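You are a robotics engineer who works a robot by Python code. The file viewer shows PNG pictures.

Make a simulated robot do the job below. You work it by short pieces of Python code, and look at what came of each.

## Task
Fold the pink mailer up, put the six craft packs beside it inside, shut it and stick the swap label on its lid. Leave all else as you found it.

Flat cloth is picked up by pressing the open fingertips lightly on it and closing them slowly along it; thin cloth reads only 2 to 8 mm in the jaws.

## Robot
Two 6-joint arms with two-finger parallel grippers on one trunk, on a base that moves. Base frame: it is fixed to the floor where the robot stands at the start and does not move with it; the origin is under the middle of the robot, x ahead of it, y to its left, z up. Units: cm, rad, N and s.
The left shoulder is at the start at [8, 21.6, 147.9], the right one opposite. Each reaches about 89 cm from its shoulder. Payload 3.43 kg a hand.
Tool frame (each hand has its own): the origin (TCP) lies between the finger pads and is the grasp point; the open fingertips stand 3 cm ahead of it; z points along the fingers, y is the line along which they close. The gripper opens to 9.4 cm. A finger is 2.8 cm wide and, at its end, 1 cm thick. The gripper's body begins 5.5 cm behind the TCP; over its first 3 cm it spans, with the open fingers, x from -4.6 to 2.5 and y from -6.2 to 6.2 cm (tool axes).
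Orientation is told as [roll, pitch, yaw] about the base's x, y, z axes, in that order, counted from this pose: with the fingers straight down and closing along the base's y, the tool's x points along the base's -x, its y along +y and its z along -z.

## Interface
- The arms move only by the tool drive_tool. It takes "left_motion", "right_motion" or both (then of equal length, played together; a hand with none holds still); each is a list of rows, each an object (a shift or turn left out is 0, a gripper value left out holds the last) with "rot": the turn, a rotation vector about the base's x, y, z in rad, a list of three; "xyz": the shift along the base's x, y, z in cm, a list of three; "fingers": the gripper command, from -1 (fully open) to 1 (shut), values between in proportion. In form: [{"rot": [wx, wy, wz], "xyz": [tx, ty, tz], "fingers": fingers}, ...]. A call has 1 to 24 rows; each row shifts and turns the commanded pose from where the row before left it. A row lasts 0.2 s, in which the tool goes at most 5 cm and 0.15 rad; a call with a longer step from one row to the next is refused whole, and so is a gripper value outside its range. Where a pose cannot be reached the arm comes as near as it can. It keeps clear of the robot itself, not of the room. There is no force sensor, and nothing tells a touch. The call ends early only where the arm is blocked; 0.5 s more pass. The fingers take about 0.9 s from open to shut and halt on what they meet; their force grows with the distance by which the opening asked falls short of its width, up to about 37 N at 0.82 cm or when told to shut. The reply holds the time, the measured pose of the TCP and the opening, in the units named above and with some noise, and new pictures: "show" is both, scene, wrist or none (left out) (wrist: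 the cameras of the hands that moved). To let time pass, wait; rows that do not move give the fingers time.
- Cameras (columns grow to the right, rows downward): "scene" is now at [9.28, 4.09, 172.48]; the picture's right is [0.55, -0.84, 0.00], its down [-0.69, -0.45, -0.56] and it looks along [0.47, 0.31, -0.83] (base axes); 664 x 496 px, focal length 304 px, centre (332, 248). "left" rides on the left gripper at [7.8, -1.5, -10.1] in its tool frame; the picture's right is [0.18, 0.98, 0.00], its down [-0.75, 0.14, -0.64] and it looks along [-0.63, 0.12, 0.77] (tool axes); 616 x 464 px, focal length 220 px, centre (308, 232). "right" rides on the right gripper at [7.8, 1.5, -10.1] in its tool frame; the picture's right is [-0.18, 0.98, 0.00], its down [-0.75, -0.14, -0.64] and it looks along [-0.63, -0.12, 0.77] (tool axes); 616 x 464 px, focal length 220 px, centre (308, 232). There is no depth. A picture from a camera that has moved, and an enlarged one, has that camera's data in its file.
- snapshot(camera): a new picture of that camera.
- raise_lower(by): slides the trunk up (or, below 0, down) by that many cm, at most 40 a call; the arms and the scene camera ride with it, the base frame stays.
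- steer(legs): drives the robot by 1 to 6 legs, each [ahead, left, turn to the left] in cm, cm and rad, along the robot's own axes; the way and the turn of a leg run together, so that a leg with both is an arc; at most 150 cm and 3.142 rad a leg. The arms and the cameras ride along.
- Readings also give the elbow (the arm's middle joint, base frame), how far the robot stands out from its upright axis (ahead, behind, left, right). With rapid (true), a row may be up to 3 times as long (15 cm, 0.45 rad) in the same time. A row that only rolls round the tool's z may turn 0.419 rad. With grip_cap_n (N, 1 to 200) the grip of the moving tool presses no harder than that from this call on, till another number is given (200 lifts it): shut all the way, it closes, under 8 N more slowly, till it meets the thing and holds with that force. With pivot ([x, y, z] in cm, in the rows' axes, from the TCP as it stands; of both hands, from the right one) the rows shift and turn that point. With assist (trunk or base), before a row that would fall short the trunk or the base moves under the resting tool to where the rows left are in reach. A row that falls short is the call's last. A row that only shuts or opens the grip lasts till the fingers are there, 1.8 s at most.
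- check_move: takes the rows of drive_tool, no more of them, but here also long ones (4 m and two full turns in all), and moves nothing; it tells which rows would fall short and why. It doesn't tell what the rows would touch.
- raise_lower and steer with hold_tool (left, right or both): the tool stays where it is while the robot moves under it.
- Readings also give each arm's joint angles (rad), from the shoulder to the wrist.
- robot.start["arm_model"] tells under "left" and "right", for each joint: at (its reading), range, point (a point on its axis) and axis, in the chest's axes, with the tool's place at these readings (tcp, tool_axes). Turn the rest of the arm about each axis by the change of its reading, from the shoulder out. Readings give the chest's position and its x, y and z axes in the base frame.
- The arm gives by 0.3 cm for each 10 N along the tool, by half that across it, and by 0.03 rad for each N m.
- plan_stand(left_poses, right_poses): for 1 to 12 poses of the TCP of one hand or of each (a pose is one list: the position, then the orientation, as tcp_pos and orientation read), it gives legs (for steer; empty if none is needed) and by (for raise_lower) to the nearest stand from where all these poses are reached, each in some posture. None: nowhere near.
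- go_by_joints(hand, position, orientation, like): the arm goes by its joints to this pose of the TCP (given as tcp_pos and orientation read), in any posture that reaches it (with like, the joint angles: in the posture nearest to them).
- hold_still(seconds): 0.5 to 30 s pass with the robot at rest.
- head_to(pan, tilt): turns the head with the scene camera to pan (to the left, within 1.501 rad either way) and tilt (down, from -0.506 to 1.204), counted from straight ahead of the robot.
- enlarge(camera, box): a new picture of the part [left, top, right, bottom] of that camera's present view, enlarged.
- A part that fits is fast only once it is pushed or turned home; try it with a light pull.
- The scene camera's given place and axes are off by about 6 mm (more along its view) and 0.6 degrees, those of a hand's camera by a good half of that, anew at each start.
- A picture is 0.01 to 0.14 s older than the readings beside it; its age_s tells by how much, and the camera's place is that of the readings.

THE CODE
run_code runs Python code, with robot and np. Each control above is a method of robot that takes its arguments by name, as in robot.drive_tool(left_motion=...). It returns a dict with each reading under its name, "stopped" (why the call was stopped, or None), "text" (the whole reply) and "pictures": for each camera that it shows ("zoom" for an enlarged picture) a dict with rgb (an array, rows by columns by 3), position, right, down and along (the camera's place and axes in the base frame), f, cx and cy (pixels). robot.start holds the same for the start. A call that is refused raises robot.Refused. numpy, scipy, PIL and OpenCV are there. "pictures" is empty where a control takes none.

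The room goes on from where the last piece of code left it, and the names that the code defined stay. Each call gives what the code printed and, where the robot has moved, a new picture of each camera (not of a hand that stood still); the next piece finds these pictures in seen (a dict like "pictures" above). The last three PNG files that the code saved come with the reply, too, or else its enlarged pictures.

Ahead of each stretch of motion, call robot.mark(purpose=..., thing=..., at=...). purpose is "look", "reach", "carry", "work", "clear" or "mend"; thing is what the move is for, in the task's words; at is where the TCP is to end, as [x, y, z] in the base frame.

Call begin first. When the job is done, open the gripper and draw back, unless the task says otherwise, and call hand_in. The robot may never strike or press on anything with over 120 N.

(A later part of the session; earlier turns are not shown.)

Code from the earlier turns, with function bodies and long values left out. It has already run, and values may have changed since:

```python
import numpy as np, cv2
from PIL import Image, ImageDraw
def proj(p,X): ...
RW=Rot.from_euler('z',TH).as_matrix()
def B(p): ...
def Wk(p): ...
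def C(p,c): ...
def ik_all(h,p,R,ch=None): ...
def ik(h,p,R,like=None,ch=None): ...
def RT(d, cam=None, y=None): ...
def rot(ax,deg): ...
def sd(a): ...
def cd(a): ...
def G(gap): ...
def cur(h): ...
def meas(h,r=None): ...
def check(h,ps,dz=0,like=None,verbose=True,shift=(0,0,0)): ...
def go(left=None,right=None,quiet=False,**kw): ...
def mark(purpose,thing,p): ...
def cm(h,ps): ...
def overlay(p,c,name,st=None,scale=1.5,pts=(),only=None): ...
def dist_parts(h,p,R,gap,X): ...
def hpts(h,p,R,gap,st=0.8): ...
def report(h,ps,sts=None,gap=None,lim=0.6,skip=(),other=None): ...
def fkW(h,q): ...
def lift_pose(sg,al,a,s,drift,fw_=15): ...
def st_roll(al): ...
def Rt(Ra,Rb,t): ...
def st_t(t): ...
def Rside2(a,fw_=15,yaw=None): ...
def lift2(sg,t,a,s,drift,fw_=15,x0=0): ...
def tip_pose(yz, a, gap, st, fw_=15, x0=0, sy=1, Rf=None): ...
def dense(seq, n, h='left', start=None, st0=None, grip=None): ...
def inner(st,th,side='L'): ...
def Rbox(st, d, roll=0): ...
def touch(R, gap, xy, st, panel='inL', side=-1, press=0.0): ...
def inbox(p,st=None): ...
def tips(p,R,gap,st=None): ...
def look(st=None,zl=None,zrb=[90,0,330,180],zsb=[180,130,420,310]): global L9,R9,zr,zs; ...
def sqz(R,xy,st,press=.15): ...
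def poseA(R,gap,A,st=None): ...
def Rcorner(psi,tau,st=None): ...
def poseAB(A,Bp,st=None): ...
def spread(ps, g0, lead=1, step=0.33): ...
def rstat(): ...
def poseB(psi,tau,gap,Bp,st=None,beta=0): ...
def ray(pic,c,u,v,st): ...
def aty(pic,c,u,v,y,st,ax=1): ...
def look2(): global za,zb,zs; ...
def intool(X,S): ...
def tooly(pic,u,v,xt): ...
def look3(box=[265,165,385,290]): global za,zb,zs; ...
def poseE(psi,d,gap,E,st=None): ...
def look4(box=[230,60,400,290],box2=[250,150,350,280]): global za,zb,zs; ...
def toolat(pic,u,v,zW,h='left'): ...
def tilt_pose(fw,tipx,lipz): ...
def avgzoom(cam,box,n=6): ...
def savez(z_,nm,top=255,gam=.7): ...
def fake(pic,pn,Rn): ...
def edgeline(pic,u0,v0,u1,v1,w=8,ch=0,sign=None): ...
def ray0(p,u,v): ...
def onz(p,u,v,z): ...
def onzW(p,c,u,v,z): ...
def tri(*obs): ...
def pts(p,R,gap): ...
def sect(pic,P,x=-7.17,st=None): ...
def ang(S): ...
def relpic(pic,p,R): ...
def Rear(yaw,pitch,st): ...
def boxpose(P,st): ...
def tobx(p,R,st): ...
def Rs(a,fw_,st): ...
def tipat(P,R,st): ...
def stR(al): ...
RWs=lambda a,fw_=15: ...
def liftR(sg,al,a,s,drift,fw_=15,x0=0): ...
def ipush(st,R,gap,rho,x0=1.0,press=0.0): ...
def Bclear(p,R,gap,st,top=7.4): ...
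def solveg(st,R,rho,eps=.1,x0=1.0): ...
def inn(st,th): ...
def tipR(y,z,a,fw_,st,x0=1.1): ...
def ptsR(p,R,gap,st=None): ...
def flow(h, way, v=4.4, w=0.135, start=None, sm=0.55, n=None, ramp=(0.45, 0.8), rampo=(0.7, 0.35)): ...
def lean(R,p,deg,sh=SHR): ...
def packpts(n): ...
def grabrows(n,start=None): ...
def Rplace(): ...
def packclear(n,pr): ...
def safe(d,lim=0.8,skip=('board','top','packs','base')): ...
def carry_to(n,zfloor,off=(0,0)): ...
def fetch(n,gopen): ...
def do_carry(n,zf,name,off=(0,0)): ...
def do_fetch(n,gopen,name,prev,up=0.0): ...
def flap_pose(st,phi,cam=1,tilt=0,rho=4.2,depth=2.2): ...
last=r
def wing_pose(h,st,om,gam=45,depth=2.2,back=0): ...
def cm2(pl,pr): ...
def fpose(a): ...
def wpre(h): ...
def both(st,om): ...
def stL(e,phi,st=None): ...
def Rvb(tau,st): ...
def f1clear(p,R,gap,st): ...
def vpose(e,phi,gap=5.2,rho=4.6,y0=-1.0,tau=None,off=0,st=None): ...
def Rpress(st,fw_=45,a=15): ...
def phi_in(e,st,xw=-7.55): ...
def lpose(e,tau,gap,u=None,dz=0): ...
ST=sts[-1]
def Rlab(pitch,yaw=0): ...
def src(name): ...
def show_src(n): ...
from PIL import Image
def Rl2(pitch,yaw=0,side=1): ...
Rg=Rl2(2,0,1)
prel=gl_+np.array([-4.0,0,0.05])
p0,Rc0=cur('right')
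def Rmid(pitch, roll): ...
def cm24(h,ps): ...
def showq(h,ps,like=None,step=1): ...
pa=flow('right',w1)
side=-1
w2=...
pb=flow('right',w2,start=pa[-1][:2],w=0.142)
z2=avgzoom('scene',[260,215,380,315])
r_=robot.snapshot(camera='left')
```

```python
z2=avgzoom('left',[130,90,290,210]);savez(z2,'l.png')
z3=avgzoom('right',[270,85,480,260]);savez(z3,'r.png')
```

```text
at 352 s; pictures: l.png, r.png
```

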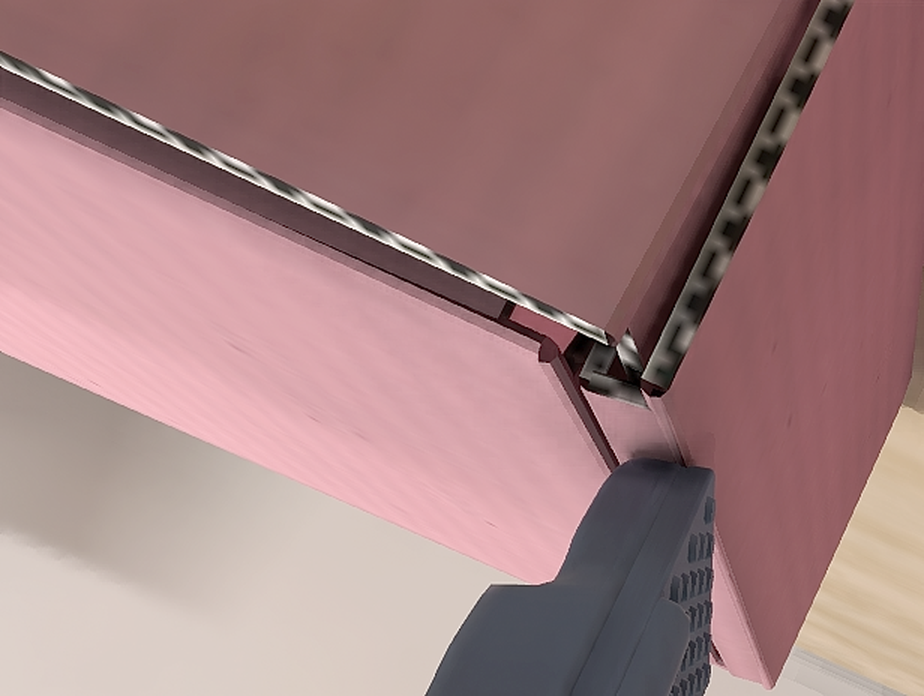

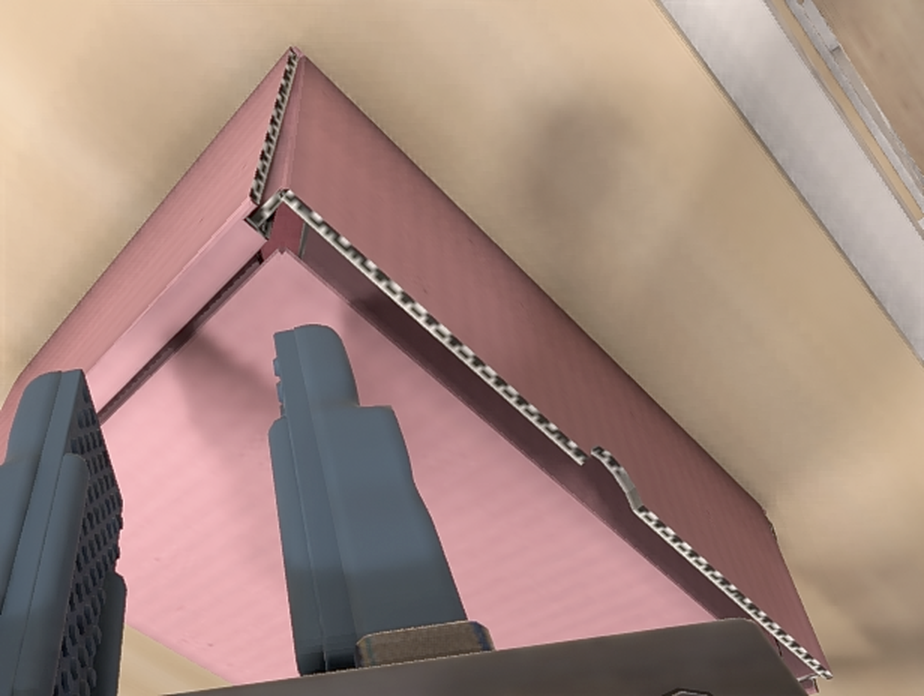

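```python
print(cm('right',pb))
mark('reach','swap label',pb[-1][0])
r=go(right=pb)
print(np.round(r['right_joint angles'],2),r['chest position'])
z2=avgzoom('scene',[455,200,565,290]);savez(z2,'disp.png')
z3=avgzoom('right',[220,100,420,250]);savez(z3,'r.png')
```

```text
every row is in reach
right at [-11.12 -64.45   7.17] err [ 0.13 -0.3  -0.14] rot err [-0.003, -0.003, 0.003] gap 3.02
[ 1.13  0.17  0.    0.91  1.74 -1.19 -0.52] [6.94, 51.79, 142.3]
at 357 s; pictures: scene, right, disp.png, r.png
```

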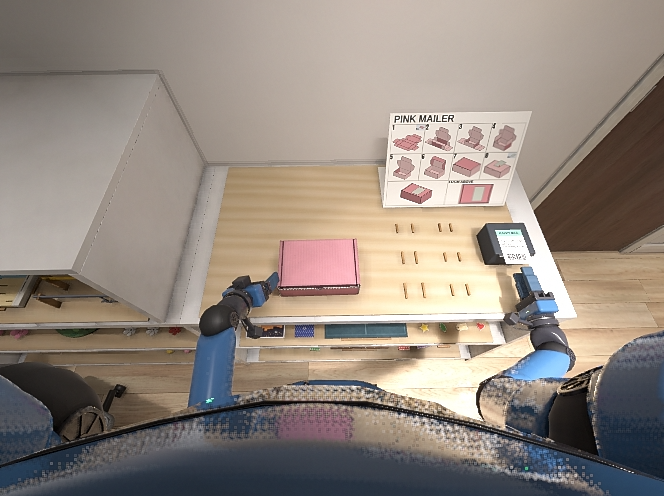

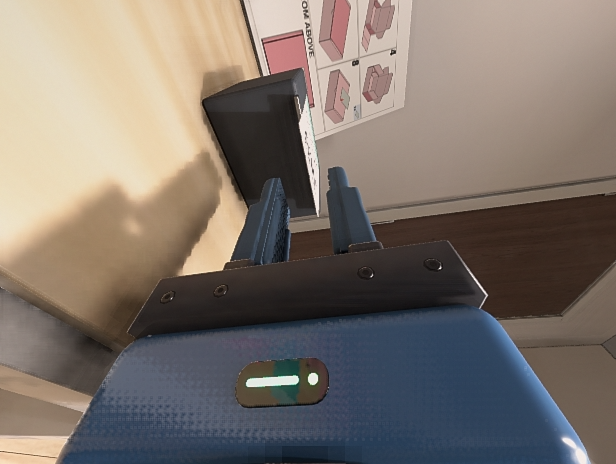

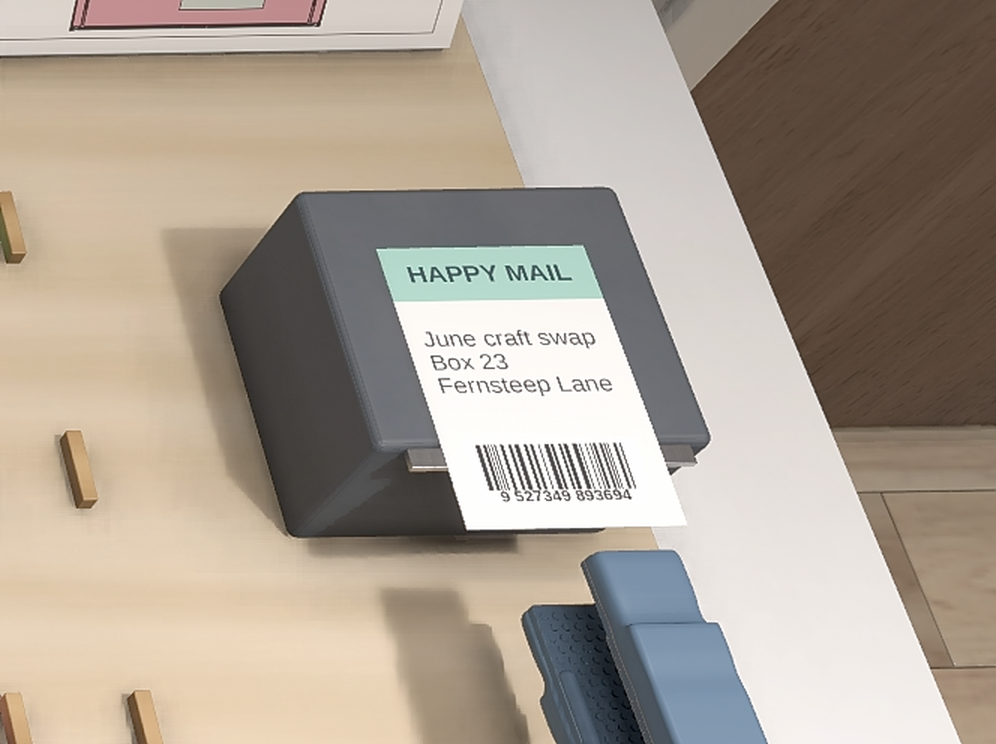

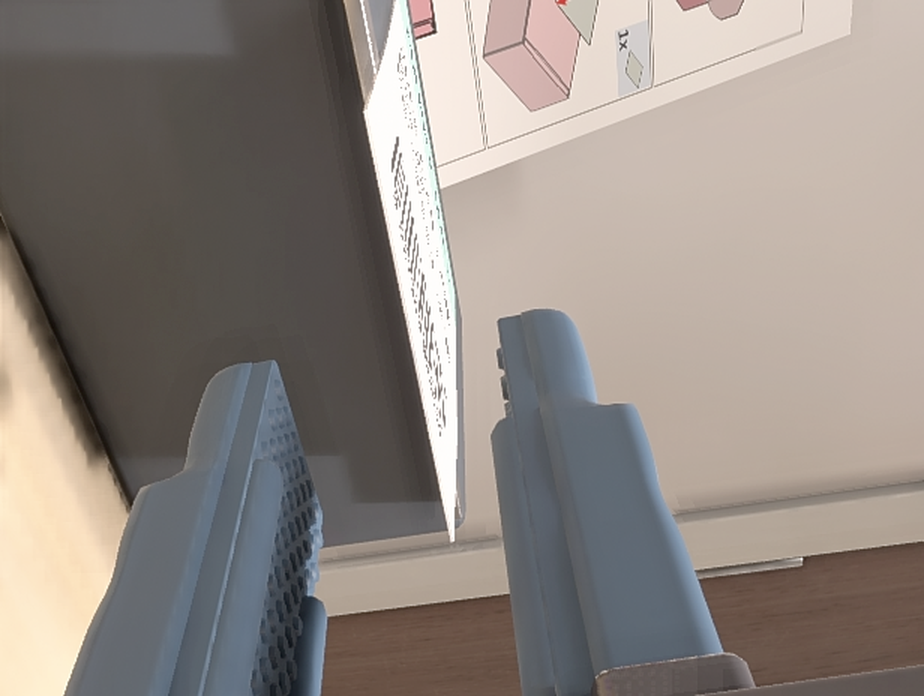

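```python
zs,zr=C(z2,'s'),C(z3,'r')
pm,Rm=meas('right')
pts={}
for nm,s,rr in (('nearL',(467,529),(364,112)),('nearR',(686,525),(453,542)),('farR',(583,245),(457,312))):
    X,e=tri((zs,s[0]/1.5,s[1]/1.5),(zr,rr[0]/1.5,rr[1]/1.5));pts[nm]=Wk(X);print(nm,Wk(X),e,'tool',(Wk(X)-pm)@Rm)
# the same with the hand camera alone, for a level label of width 7.6
for nm,rr in (('nearL',(364,112)),('nearR',(453,542))):
    o,d=ray0(zr,rr[0]/1.5,rr[1]/1.5);o=Wk(o);d=RW.T@d;y=pts[nm][1];print(nm,o+d*(y-o[1])/d[1])
for nm,s in (('farL',(376,249)),('farR',(583,245)),('lipL',(411,471)),('lipR',(696,462))):
    print(nm,onzW(z2,'s',s[0]/1.5,s[1]/1.5,pts['nearL'][2]))
# finger profile (upper finger, face toward the camera at tool x=+1.4)
for nm,(u,v) in (('tip in',(499,318)),('tip out',(572,318)),('step in',(597,403)),('step out',(636,405)),('mid',(668,520)),('root',(722,652))):
    o,d=ray0(zr,u/1.5,v/1.5);o=(Wk(o)-pm)@Rm;d=(RW.T@d)@Rm;print(nm,o+d*(1.35-o[0])/d[0])
# fingertips seen by the scene camera
I=Image.open('disp.png');D=ImageDraw.Draw(I)
for x in(-1.4,1.4):
    for y in(-1.51,2.51):
        u,v=proj(zs,B(pm+Rm@np.array([x,y,3])))*1.5;D.ellipse([u-3,v-3,u+3,v+3],outline='yellow')
I.save('disp2.png')
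```

```text
nearL [ -6.11 -60.45   7.14] [0.12, 0.12] tool [3.98 0.14 5.02]
nearR [ -6.17 -67.91   7.22] [0.08, 0.08] tool [-3.48  0.2   4.93]
farR [  5.3  -68.3    7.19] [0.28, 0.28] tool [-3.91  0.53 16.39]
nearL [ -6.56 -60.45   7.25]
nearR [ -6.29 -67.91   7.25]
farL [  5.31 -60.38   7.14]
farR [  5.35 -68.01   7.14]
lipL [ -3.84 -59.04   7.14]
lipR [ -3.67 -69.07   7.14]
tip in [1.35 1.61 3.21]
tip out [1.35 2.58 2.79]
step in [1.35 2.57 0.42]
step out [1.35 2.99 0.23]
mid [ 1.35  2.9  -2.06]
root [ 1.35  2.97 -3.99]
at 357 s; pictures: disp2.png
```

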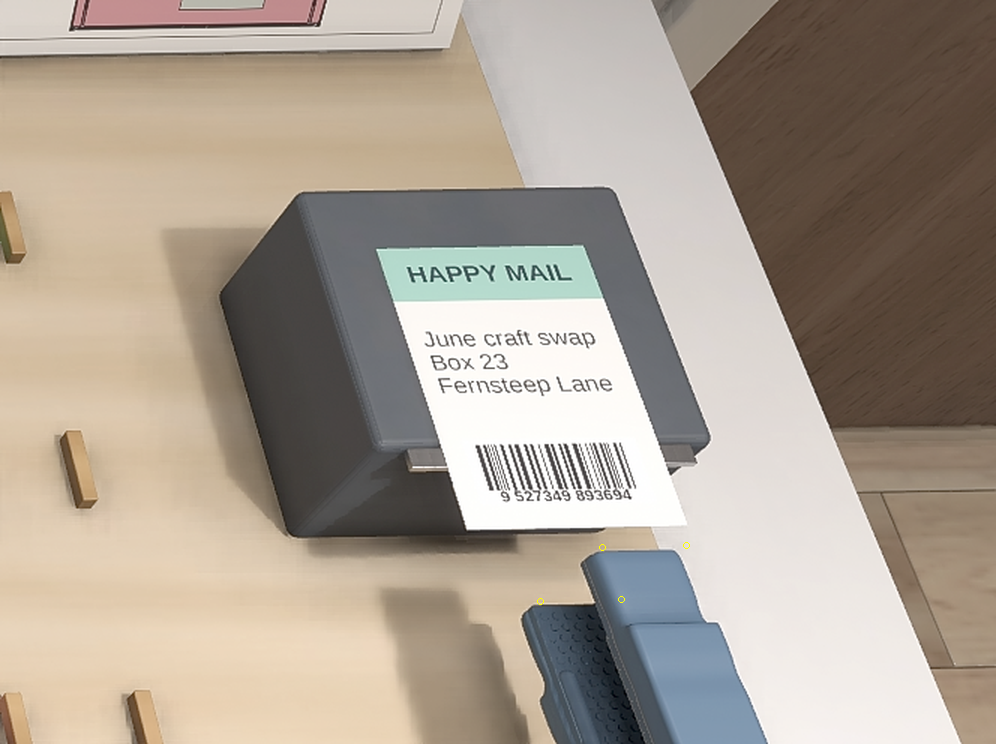

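```python
Rg=Rl2(0.5,0,1)
tipg=np.array([-4.38,-64.05,7.30]);gl_=tipg-3*Rg[:,2]
pc=flow('right',[(gl_,Rg,G(1.8),1.3)])
pc.append((gl_,Rg,1.0))
print(len(pc),cm('right',pc))
mark('reach','swap label',gl_)
r=go(right=pc)
z2=avgzoom('scene',[455,200,565,290]);savez(z2,'disp.png')
z3=avgzoom('right',[220,70,420,220]);savez(z3,'r.png')
```

```text
6 every row is in reach
right at [ -7.16 -64.15   7.39] err [ 0.22 -0.1   0.06] rot err [-0.002, 0.002, 0.005] gap 0.04
at 359 s; pictures: scene, right, disp.png, r.png
```

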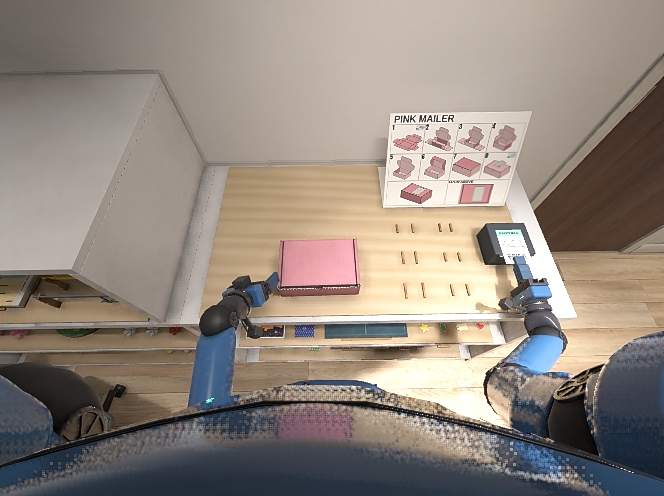

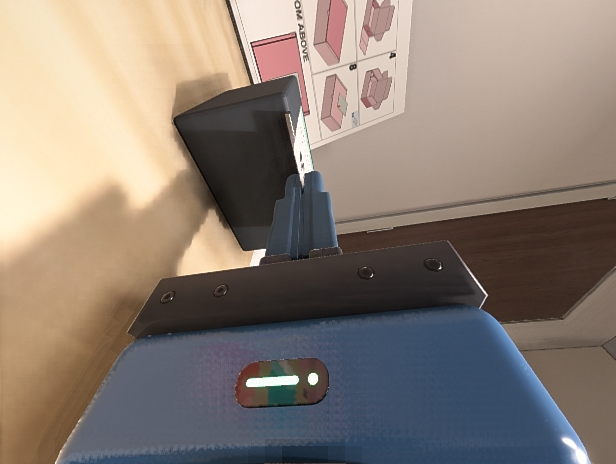

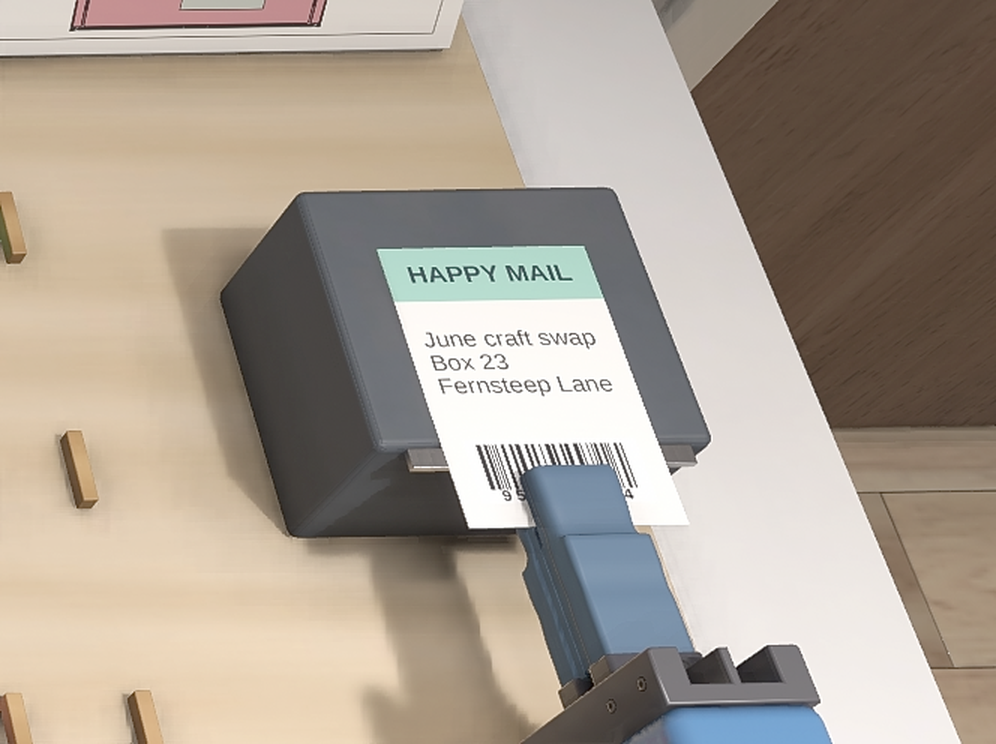

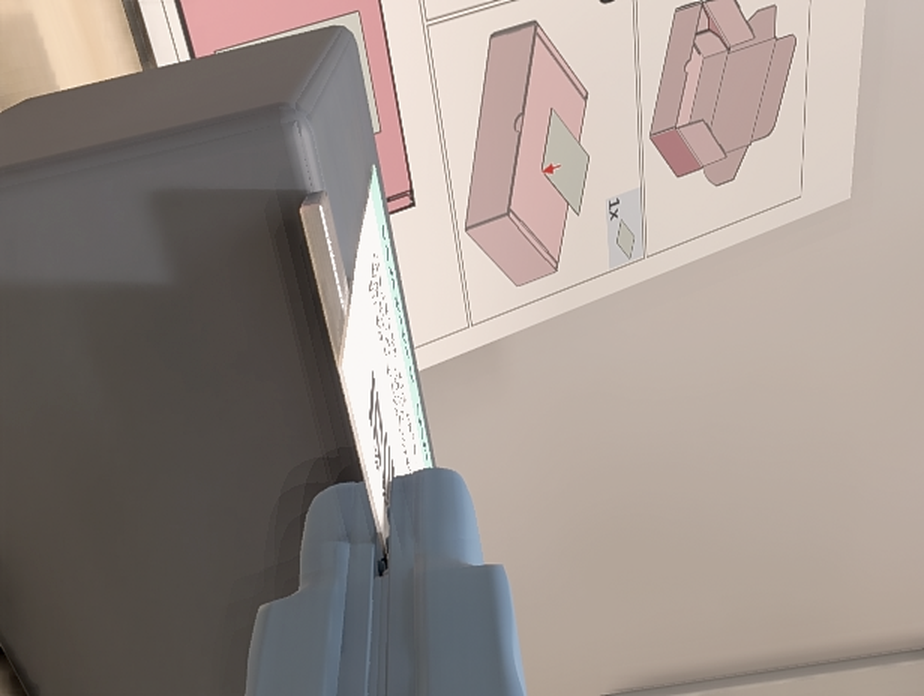

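```python
def labpose(dx,dz,pitch,dy=0):
    R=Rl2(pitch,0,1);return (tipg+np.array([dx,dy,dz])-3*R[:,2],R)
pp=flow('right',[(*labpose(0.4,2.0,12),None,0.9)],w=0.06)
print(len(pp),cm('right',pp))
mark('work','swap label',pp[-1][0])
r=go(right=pp)
z2=avgzoom('scene',[455,200,565,290]);savez(z2,'disp.png')
z3=avgzoom('right',[200,70,400,220]);savez(z3,'r.png')
```

```text
6 every row is in reach
right at [ -6.69 -64.25   9.82] err [ 0.22 -0.2  -0.1 ] rot err [0.0, -0.007, 0.004] gap 0.04
at 360 s; pictures: scene, right, disp.png, r.png
```

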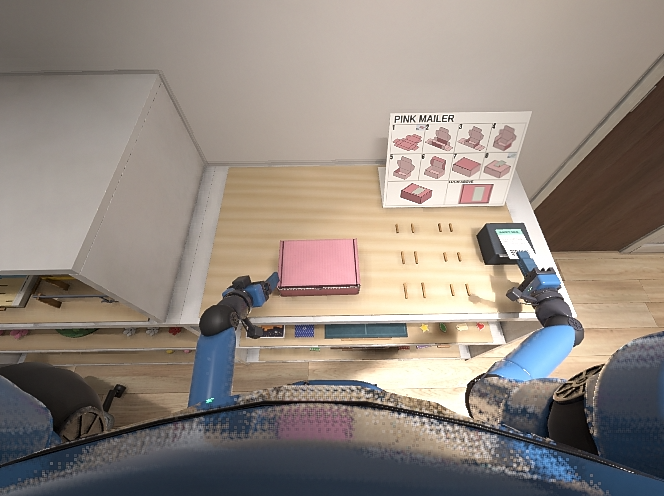

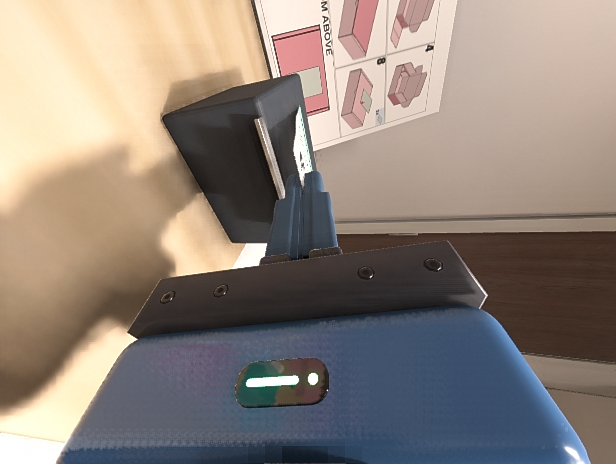

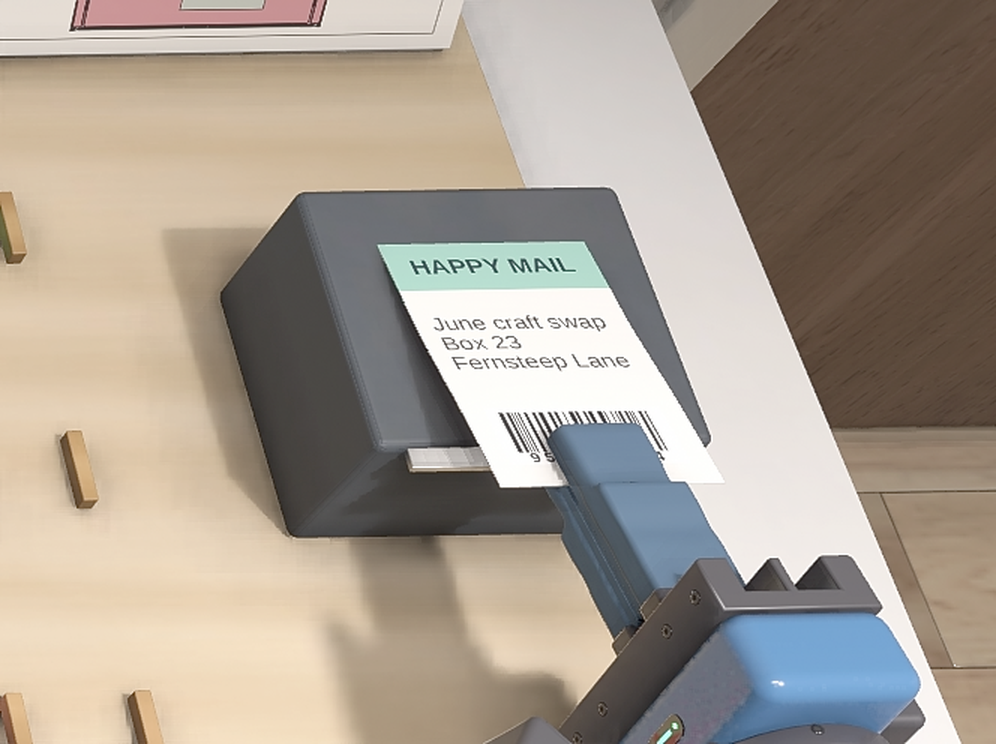

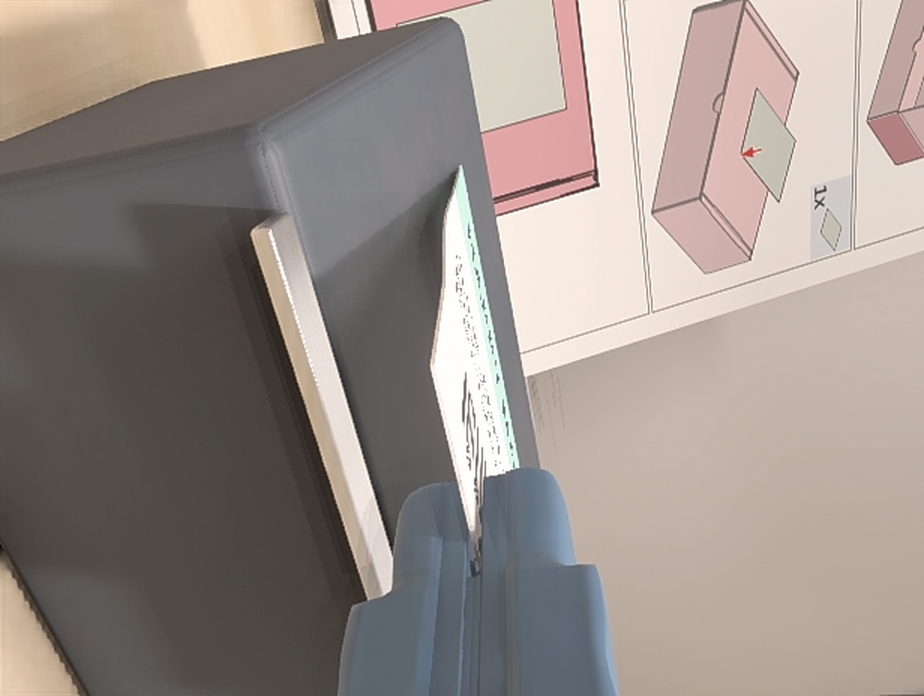

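```python
pp=flow('right',[(*labpose(0.85,4.0,16),None,1.2),(*labpose(1.0,7.0,16),None,2.0)],w=0.08)
print(len(pp),cm('right',pp))
mark('work','swap label',pp[-1][0])
r=go(right=pp)
z2=avgzoom('scene',[465,190,575,280]);savez(z2,'disp.png')
z3=avgzoom('right',[200,70,400,220]);savez(z3,'r.png')
```

```text
6 every row is in reach
right at [ -6.12 -64.17  15.12] err [ 0.14 -0.12 -0.01] rot err [-0.009, -0.002, 0.002] gap 0.04
at 362 s; pictures: scene, right, disp.png, r.png
```

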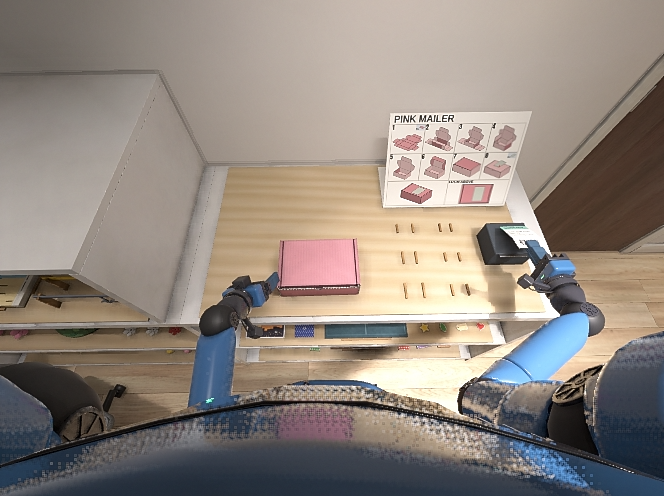

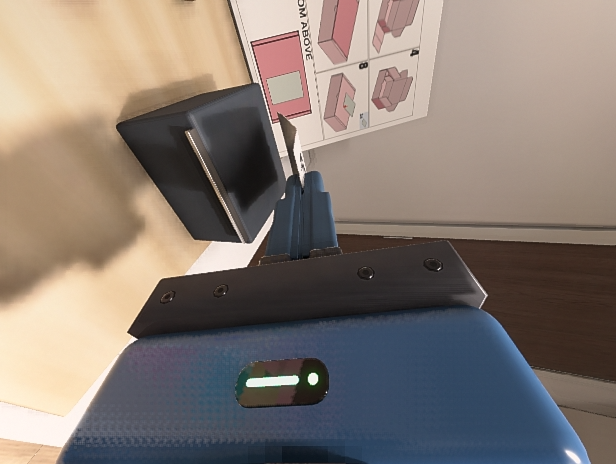

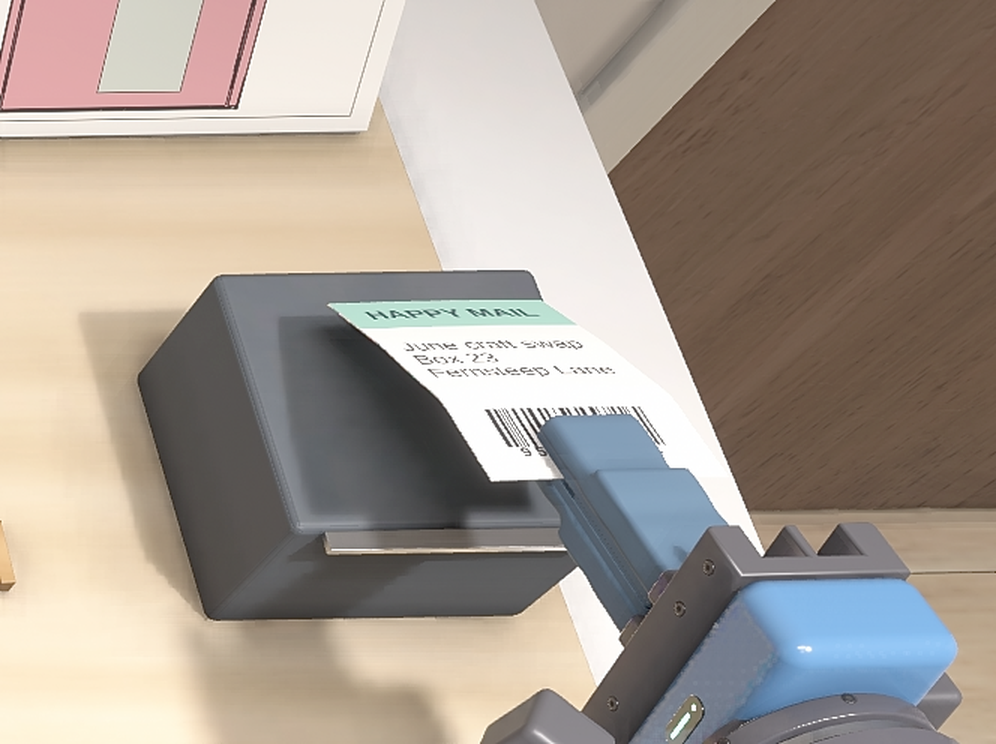

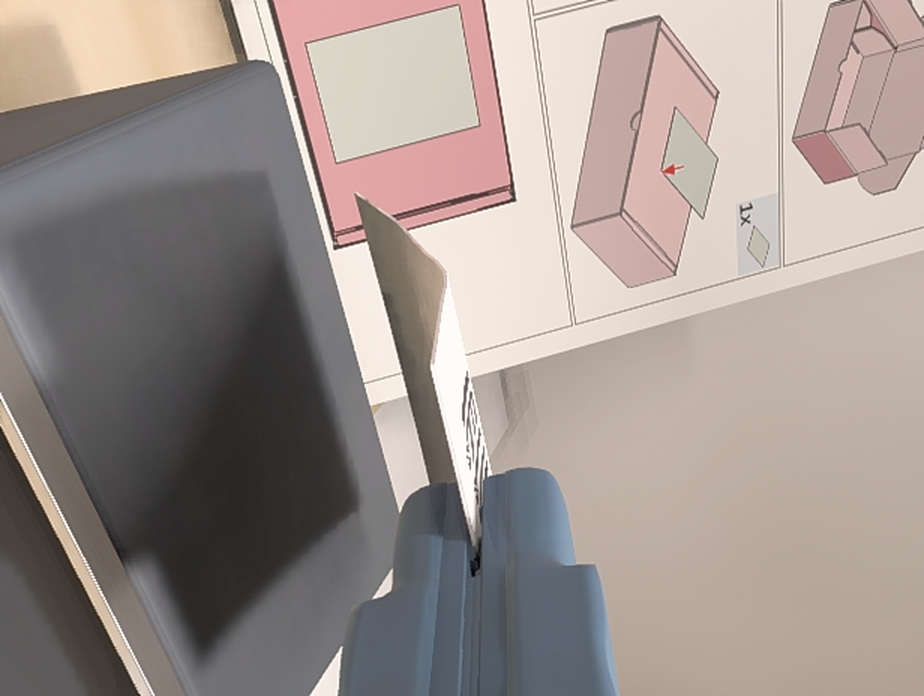

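```python
zs,zr=C(z2,'s'),C(z3,'r');pm,Rm=meas('right')
for nm,s,rr in (('near',(491,481),(432,368)),('h1',(441,399),(445,272)),('h2',(385,346),(407,229)),('far',(328,304),(357,193))):
    X,e=tri((zs,s[0]/1.5,s[1]/1.5),(zr,rr[0]/1.5,rr[1]/1.5));X=Wk(X)
    o,d=ray0(zr,rr[0]/1.5,rr[1]/1.5);o=(Wk(o)-pm)@Rm;d=(RW.T@d)@Rm
    print(nm,X,e,'tool',(X-pm)@Rm,' at tool x=3.75:',o+d*(3.75-o[0])/d[0])
# box corners for the target
zb=avgzoom('scene',[260,215,380,315]);savez(zb,'box.png')
overlay(zb,'s','boxo.png',ST,pts=[inbox(np.array([x,y,7.4]),ST) for x in(-5.7,5.7) for y in (1.8,-5.8)],only=['lid'])
```

```text
near [ -5.15 -60.34  14.67] [0.08, 0.08] tool [ 3.83 -0.13  1.05]  at tool x=3.75: [ 3.75 -0.09  1.07]
h1 [ -1.45 -60.39  13.62] [0.05, 0.05] tool [ 3.78 -0.13  4.9 ]  at tool x=3.75: [ 3.75 -0.1   4.83]
h2 [  1.81 -60.48  11.79] [0.11, 0.11] tool [ 3.7  -1.    8.53]  at tool x=3.75: [ 3.75 -0.86  7.87]
far [  4.97 -60.45   9.59] [0.09, 0.09] tool [ 3.74 -2.25 12.18]  at tool x=3.75: [ 3.75 -2.13 11.73]
at 362 s; pictures: box.png, boxo.png
```

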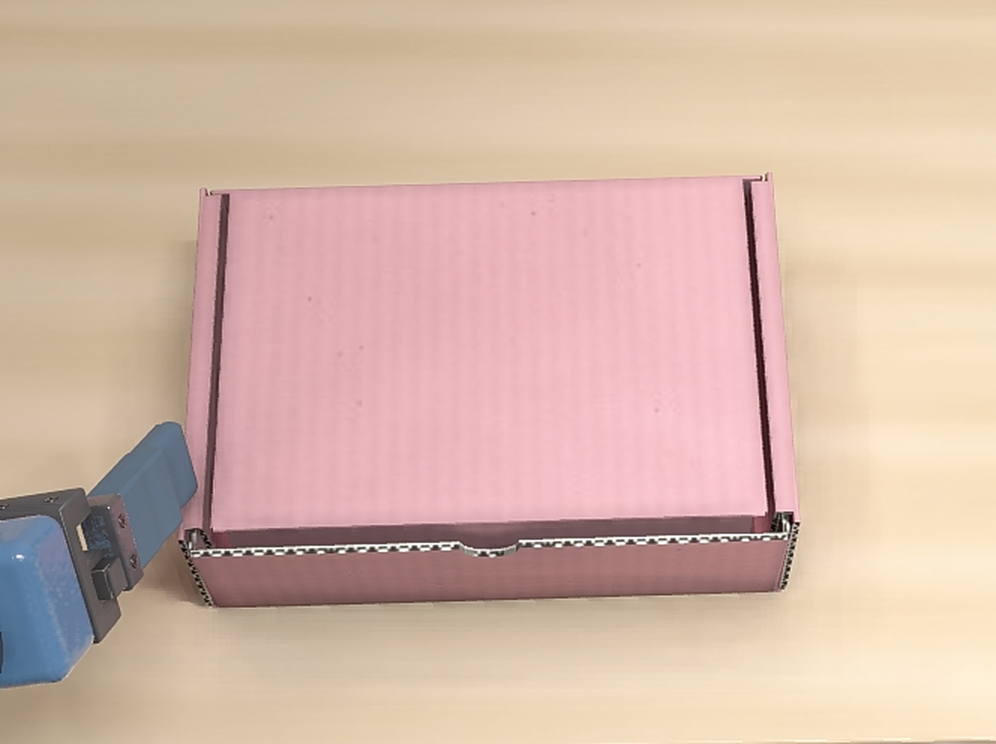

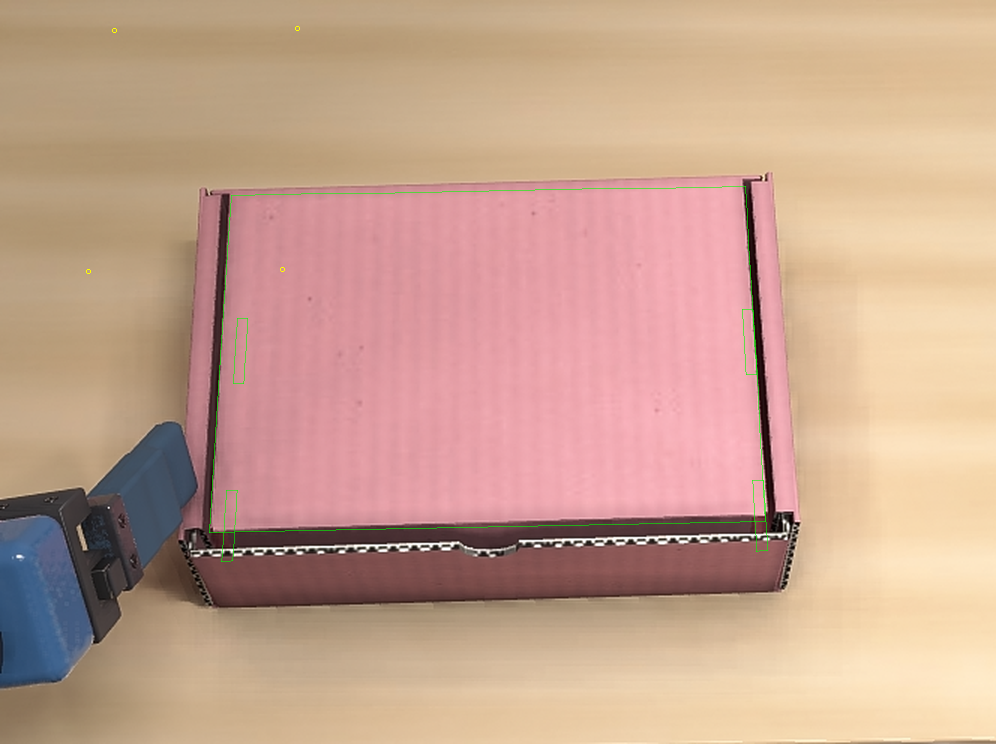

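```python
cs=[onzW(zb,'s',u/1.5,v/1.5,7.4) for u,v in ((230,190),(744,177),(213,529),(766,516))]
print(np.array(cs),np.mean(cs,0))
from scipy.optimize import least_squares
qa=np.array(last['right_joint angles']);pA,RA=cur('right')
Rend=Rl2(6,0,1);tipE=np.array([-8.3,-8.95,13.2]);pE=tipE-3*Rend[:,2]
S,d=ik_all('right',B(pE),RW@Rend);qE=[s for s in S if s[5]>0][0];qA=ik('right',B(pA),RW@RA,qa)
print(qA,qE)
wA=pA-20.5*RA[:,2];wE=pE-20.5*Rend[:,2]
def carry(n,bulge,lift):
    stp=np.array([.3,.6,.85]+[1]*(n-6)+[.85,.6,.3]);tt=np.cumsum(stp)/stp.sum();out=[];qs=[];g=qA[5:7].copy()
    for t in tt:
        w=wA+(wE-wA)*t+np.sin(np.pi*t)*np.array([bulge,0,lift])
        q=ik_all('right',B(w+20.5*Rend[:,2]),RW@Rend)[0][0].copy();q[4]=qA[4]+(qE[4]-qA[4])*t
        def res(x):
            q[5:7]=x;R=fkW('right',q)[1];return [R[1,2],R[2,0]]
        g=least_squares(res,g).x;q[5:7]=g;R=fkW('right',q)[1];out.append((w+20.5*R[:,2],R,None));qs.append(q.copy())
    out[-1]=(pE,Rend,None)
    return out,qs
for bulge,lift in ((4,0.5),(6,0.5)):
    pcar,qs=carry(17,bulge,lift)
    for (p,R,f),q in zip(pcar,qs): print(np.round(p+3*R[:,2],1),round(np.degrees(np.arcsin(-R[2,2])),1),np.round(q,2),'far end z',round((p+R@np.array([0,-2.3,12.2]))[2],1))
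    print(cm('right',pcar))
```

```text
[[  2.65   3.41   7.4 ]
 [  2.89 -17.11   7.4 ]
 [-11.84   3.15   7.4 ]
 [-11.68 -17.19   7.4 ]] [-4.5  -6.94  7.4 ]
[ 0.99  0.08  0.    1.46  1.26 -1.03  0.14] [-1.02 -0.21  0.    1.6   1.58  0.99  0.15]
[ -3.2 -62.9  14.4] 15.5 [ 0.97  0.06  0.    1.49  1.27 -1.01  0.14] far end z 9.8
[ -2.8 -60.6  14.7] 14.4 [ 0.93  0.01  0.    1.54  1.28 -0.97  0.15] far end z 10.2
[ -2.3 -57.4  15.1] 13.0 [ 0.87 -0.06  0.    1.6   1.3  -0.91  0.15] far end z 10.7
[ -1.8 -53.6  15.4] 11.6 [ 0.78 -0.13  0.    1.67  1.32 -0.82  0.15] far end z 11.3
[ -1.4 -49.8  15.6] 10.4 [ 0.68 -0.19  0.    1.72  1.34 -0.71  0.14] far end z 11.7
[ -1.2 -46.   15.7] 9.4 [ 0.57 -0.25  0.    1.76  1.37 -0.6   0.14] far end z 11.9
[ -1.2 -42.2  15.6] 8.8 [ 0.44 -0.3   0.    1.79  1.39 -0.46  0.13] far end z 12.0
[ -1.4 -38.4  15.5] 8.4 [ 0.29 -0.34  0.    1.81  1.41 -0.31  0.12] far end z 11.9
[ -1.8 -34.6  15.2] 8.1 [ 0.12 -0.37  0.    1.82  1.43 -0.15  0.12] far end z 11.7
[ -2.3 -30.8  15. ] 7.8 [-0.06 -0.39  0.    1.82  1.45  0.03  0.12] far end z 11.4
[ -3.1 -27.   14.7] 7.4 [-0.25 -0.4   0.    1.81  1.48  0.22  0.13] far end z 11.3
[ -4.  -23.2  14.5] 6.9 [-0.44 -0.38  0.    1.79  1.5   0.41  0.13] far end z 11.1
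[ -5.  -19.4  14.3] 6.4 [-0.62 -0.36  0.    1.76  1.52  0.59  0.14] far end z 11.0
[ -6.1 -15.6  14. ] 6.0 [-0.79 -0.31  0.    1.71  1.54  0.76  0.14] far end z 10.7
[ -7.2 -12.4  13.7] 5.9 [-0.91 -0.27  0.    1.66  1.56  0.88  0.14] far end z 10.4
[ -7.9 -10.1  13.4] 5.9 [-0.99 -0.23  0.    1.62  1.57  0.96  0.14] far end z 10.1
[-8.3 -9.  13.2] 6.0 [-1.02 -0.21  0.    1.6   1.58  0.99  0.15] far end z 10.0
every row is in reach
[ -3.  -62.9  14.4] 15.4 [ 0.97  0.06  0.    1.49  1.27 -1.01  0.14] far end z 9.8
[ -2.4 -60.6  14.7] 14.3 [ 0.92  0.02  0.    1.53  1.28 -0.96  0.15] far end z 10.2
[ -1.5 -57.4  15.1] 12.9 [ 0.85 -0.04  0.    1.59  1.3  -0.89  0.15] far end z 10.8
[ -0.6 -53.6  15.5] 11.3 [ 0.75 -0.1   0.    1.64  1.32 -0.79  0.16] far end z 11.4
[  0.1 -49.8  15.7] 10.0 [ 0.65 -0.16  0.    1.69  1.34 -0.68  0.15] far end z 11.9
[  0.5 -46.   15.9] 8.9 [ 0.53 -0.21  0.    1.73  1.37 -0.56  0.15] far end z 12.2
[  0.7 -42.2  15.9] 8.1 [ 0.4  -0.25  0.    1.75  1.39 -0.43  0.14] far end z 12.4
[  0.6 -38.4  15.8] 7.5 [ 0.26 -0.29  0.    1.77  1.41 -0.29  0.13] far end z 12.3
[  0.3 -34.6  15.6] 7.1 [ 0.11 -0.32  0.    1.78  1.43 -0.14  0.12] far end z 12.2
[ -0.4 -30.8  15.3] 6.9 [-0.05 -0.34  0.    1.79  1.45  0.03  0.12] far end z 11.9
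[ -1.3 -27.   15. ] 6.8 [-0.23 -0.35  0.    1.78  1.48  0.2   0.12] far end z 11.6
[ -2.5 -23.2  14.7] 6.6 [-0.41 -0.35  0.    1.77  1.5   0.38  0.13] far end z 11.3
[ -3.9 -19.4  14.3] 6.3 [-0.59 -0.33  0.    1.74  1.52  0.56  0.13] far end z 11.0
[ -5.4 -15.6  14. ] 6.0 [-0.76 -0.3   0.    1.7   1.54  0.73  0.14] far end z 10.7
[ -6.8 -12.4  13.6] 5.9 [-0.9  -0.26  0.    1.66  1.56  0.87  0.14] far end z 10.4
[ -7.8 -10.1  13.4] 6.0 [-0.98 -0.23  0.    1.62  1.57  0.95  0.14] far end z 10.1
[-8.3 -9.  13.2] 6.0 [-1.02 -0.21  0.    1.6   1.58  0.99  0.15] far end z 10.0
every row is in reach
at 362 s; pictures: scene
```

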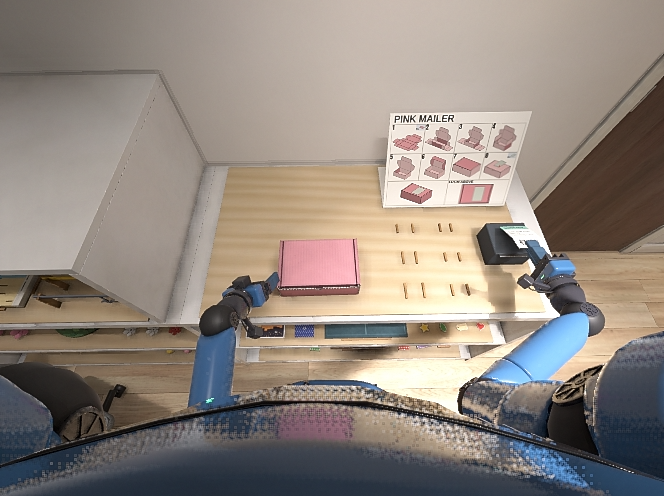

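```python
pcar,qs=carry(17,5,0.5)
for s in(-1,1):
    ext=[(pE,Rend@rot([0,0,1],s*a),None) for a in(8,16,24,32)]
    print(s,cm('right',pcar+ext))
pl_,Rl_=meas('left')
def handgap(pr,Rr,gr,pl,Rl,gl):
    X=np.vstack(list(hpts('left',pl,Rl,gl).values()));d=dist_parts('right',pr,Rr,gr,X);k_=min(d,key=d.get);return k_,round(d[k_],1)
Rfin=Rl2(10,0,1);pfin=np.array([-8.1,-8.95,8.7])-3*Rfin[:,2]
print(handgap(pE,Rend,0,pl_,Rl_,7.5),handgap(pfin,Rfin,0,pl_,Rl_,7.5))
d_=report('right',pcar,ST,gap=0.1,lim=3.0)
print(cm('right',pcar+[(pfin,Rfin,None)]))
```

```text
-1 every row is in reach
1 every row is in reach
('cam', 3.5) ('cam', 3.1)
right near: rail/front 2.4@12, rail/outR 2.5@12, rail/fearR 2.6@12, rail/inR 2.7@12, rail/spR 2.7@12, rail/lid 2.8@12, rail/flap 2.8@12
every row is in reach
at 362 s; pictures: scene
```

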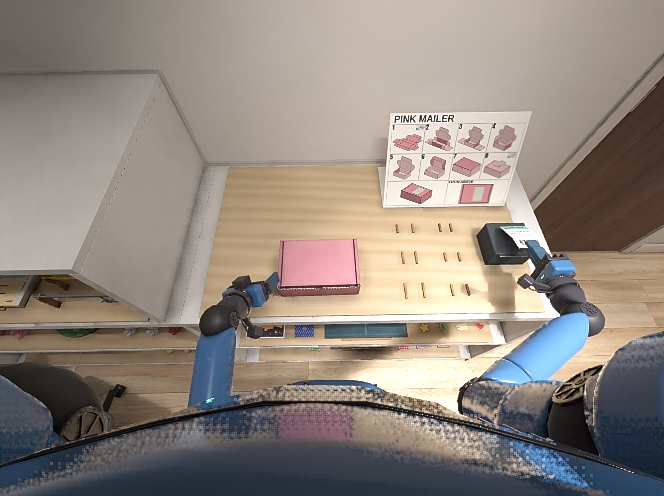

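```python
Rv_=RT([0,0,-1],cam=[-1,0,0])
pl0,Rl0=cur('left')
pwait=np.array([-1.5,2.5,14.5])
pleft=flow('left',[(pl0+[0,0,2.2],Rl0,None,1.2),(np.array([-7.5,7.0,14.5]),Rt(Rl0,Rv_,0.5),G(3.0),2.0),(pwait,Rv_,None,2.0)],n=14)
print(len(pleft));check('left',pleft)
d_=report('left',pleft,ST,gap=7.5,lim=2.0)
print([handgap(pcar[i][0],pcar[i][1],0,*pleft[min(i,len(pleft)-1)][:2],3)[1] for i in range(10,17)])
print(cm2(pleft,pcar))
ppin=np.array([-0.7,-8.95,10.0]);print(handgap(pfin,Rfin,0,ppin,Rv_,3));check('left',pleft+[(ppin+[0,0,3],Rv_,None),(ppin,Rv_,None),(ppin+[-7.6,0,1],Rv_,None)])
```

```text
14
left rows 14 margin (np.float64(0.08), 'row', 13, 'joint', 6) max joint step 0.16 wrist dist 51.7 end q [-0.18  0.28  0.    1.65  0.   -1.93  0.21]
left near: f-/outL 0.0@0, f-/spL 0.0@0, f-/inL 0.1@0, f-/fearL 0.3@0, f-/lid 0.4@0, f-/wingL 0.4@0, F-/outL 1.7@0, F-/spL 1.7@0, f-/flap 1.7@0, F-/inL 1.8@0, f-/front 1.9@0
[16.5, 13.4, 10.1, 8.5, 8.5, 8.4, 7.8]
every row is in reach
('rail', 5.2)
left rows 17 margin (np.float64(0.08), 'row', 13, 'joint', 6) max joint step 0.3 wrist dist 57.8 end q [-0.49  0.19  0.    1.65  0.   -1.85  0.51]
at 362 s; pictures: scene
```

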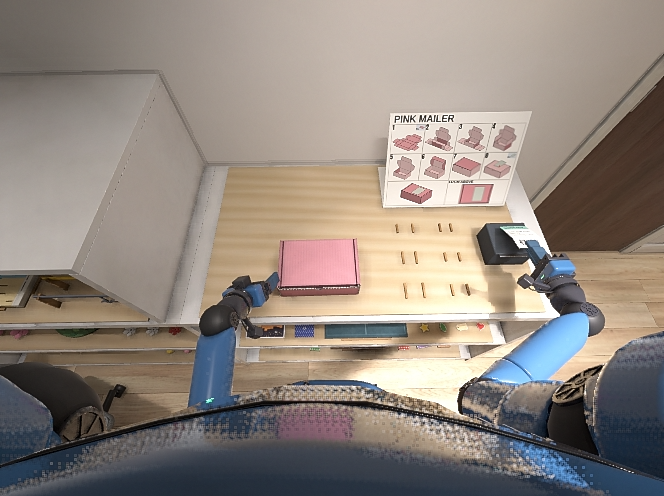

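```python
Rw_=RT([sd(8),0,-cd(8)],cam=[-1,0,0])
pleft=flow('left',[(pl0+[0,0,2.2],Rl0,None,1.2),(np.array([-7.5,7.0,14.5]),Rt(Rl0,Rw_,0.5),G(3.0),2.0),(pwait,Rw_,None,2.0)],n=15)
check('left',pleft);t_=cm2(pleft,pcar);print(t_);assert 'every row' in t_
mark('carry','swap label',pcar[-1][0])
r=go(left=pleft,right=pcar)
print(np.round(r['right_joint angles'],2))
z2=avgzoom('scene',[260,215,380,315]);savez(z2,'box.png')
z3=avgzoom('right',[180,50,420,230]);savez(z3,'r.png')
```

```text
left rows 15 margin (np.float64(0.19), 'row', 14, 'joint', 6) max joint step 0.14 wrist dist 49.4 end q [-0.2   0.2   0.    1.75 -0.03 -1.82  0.21]
every row is in reach
left at [-1.61  2.52 14.61] err [-0.11  0.02  0.11] rot err [-0.0, 0.002, 0.001] gap 2.93
right at [-11.2   -8.99  13.38] err [ 0.08 -0.04 -0.13] rot err [-0.009, 0.0, -0.005] gap 0.04
[-1.02 -0.2   0.    1.59  1.58  1.    0.14]
at 366 s; pictures: scene, right, left, box.png, r.png
```

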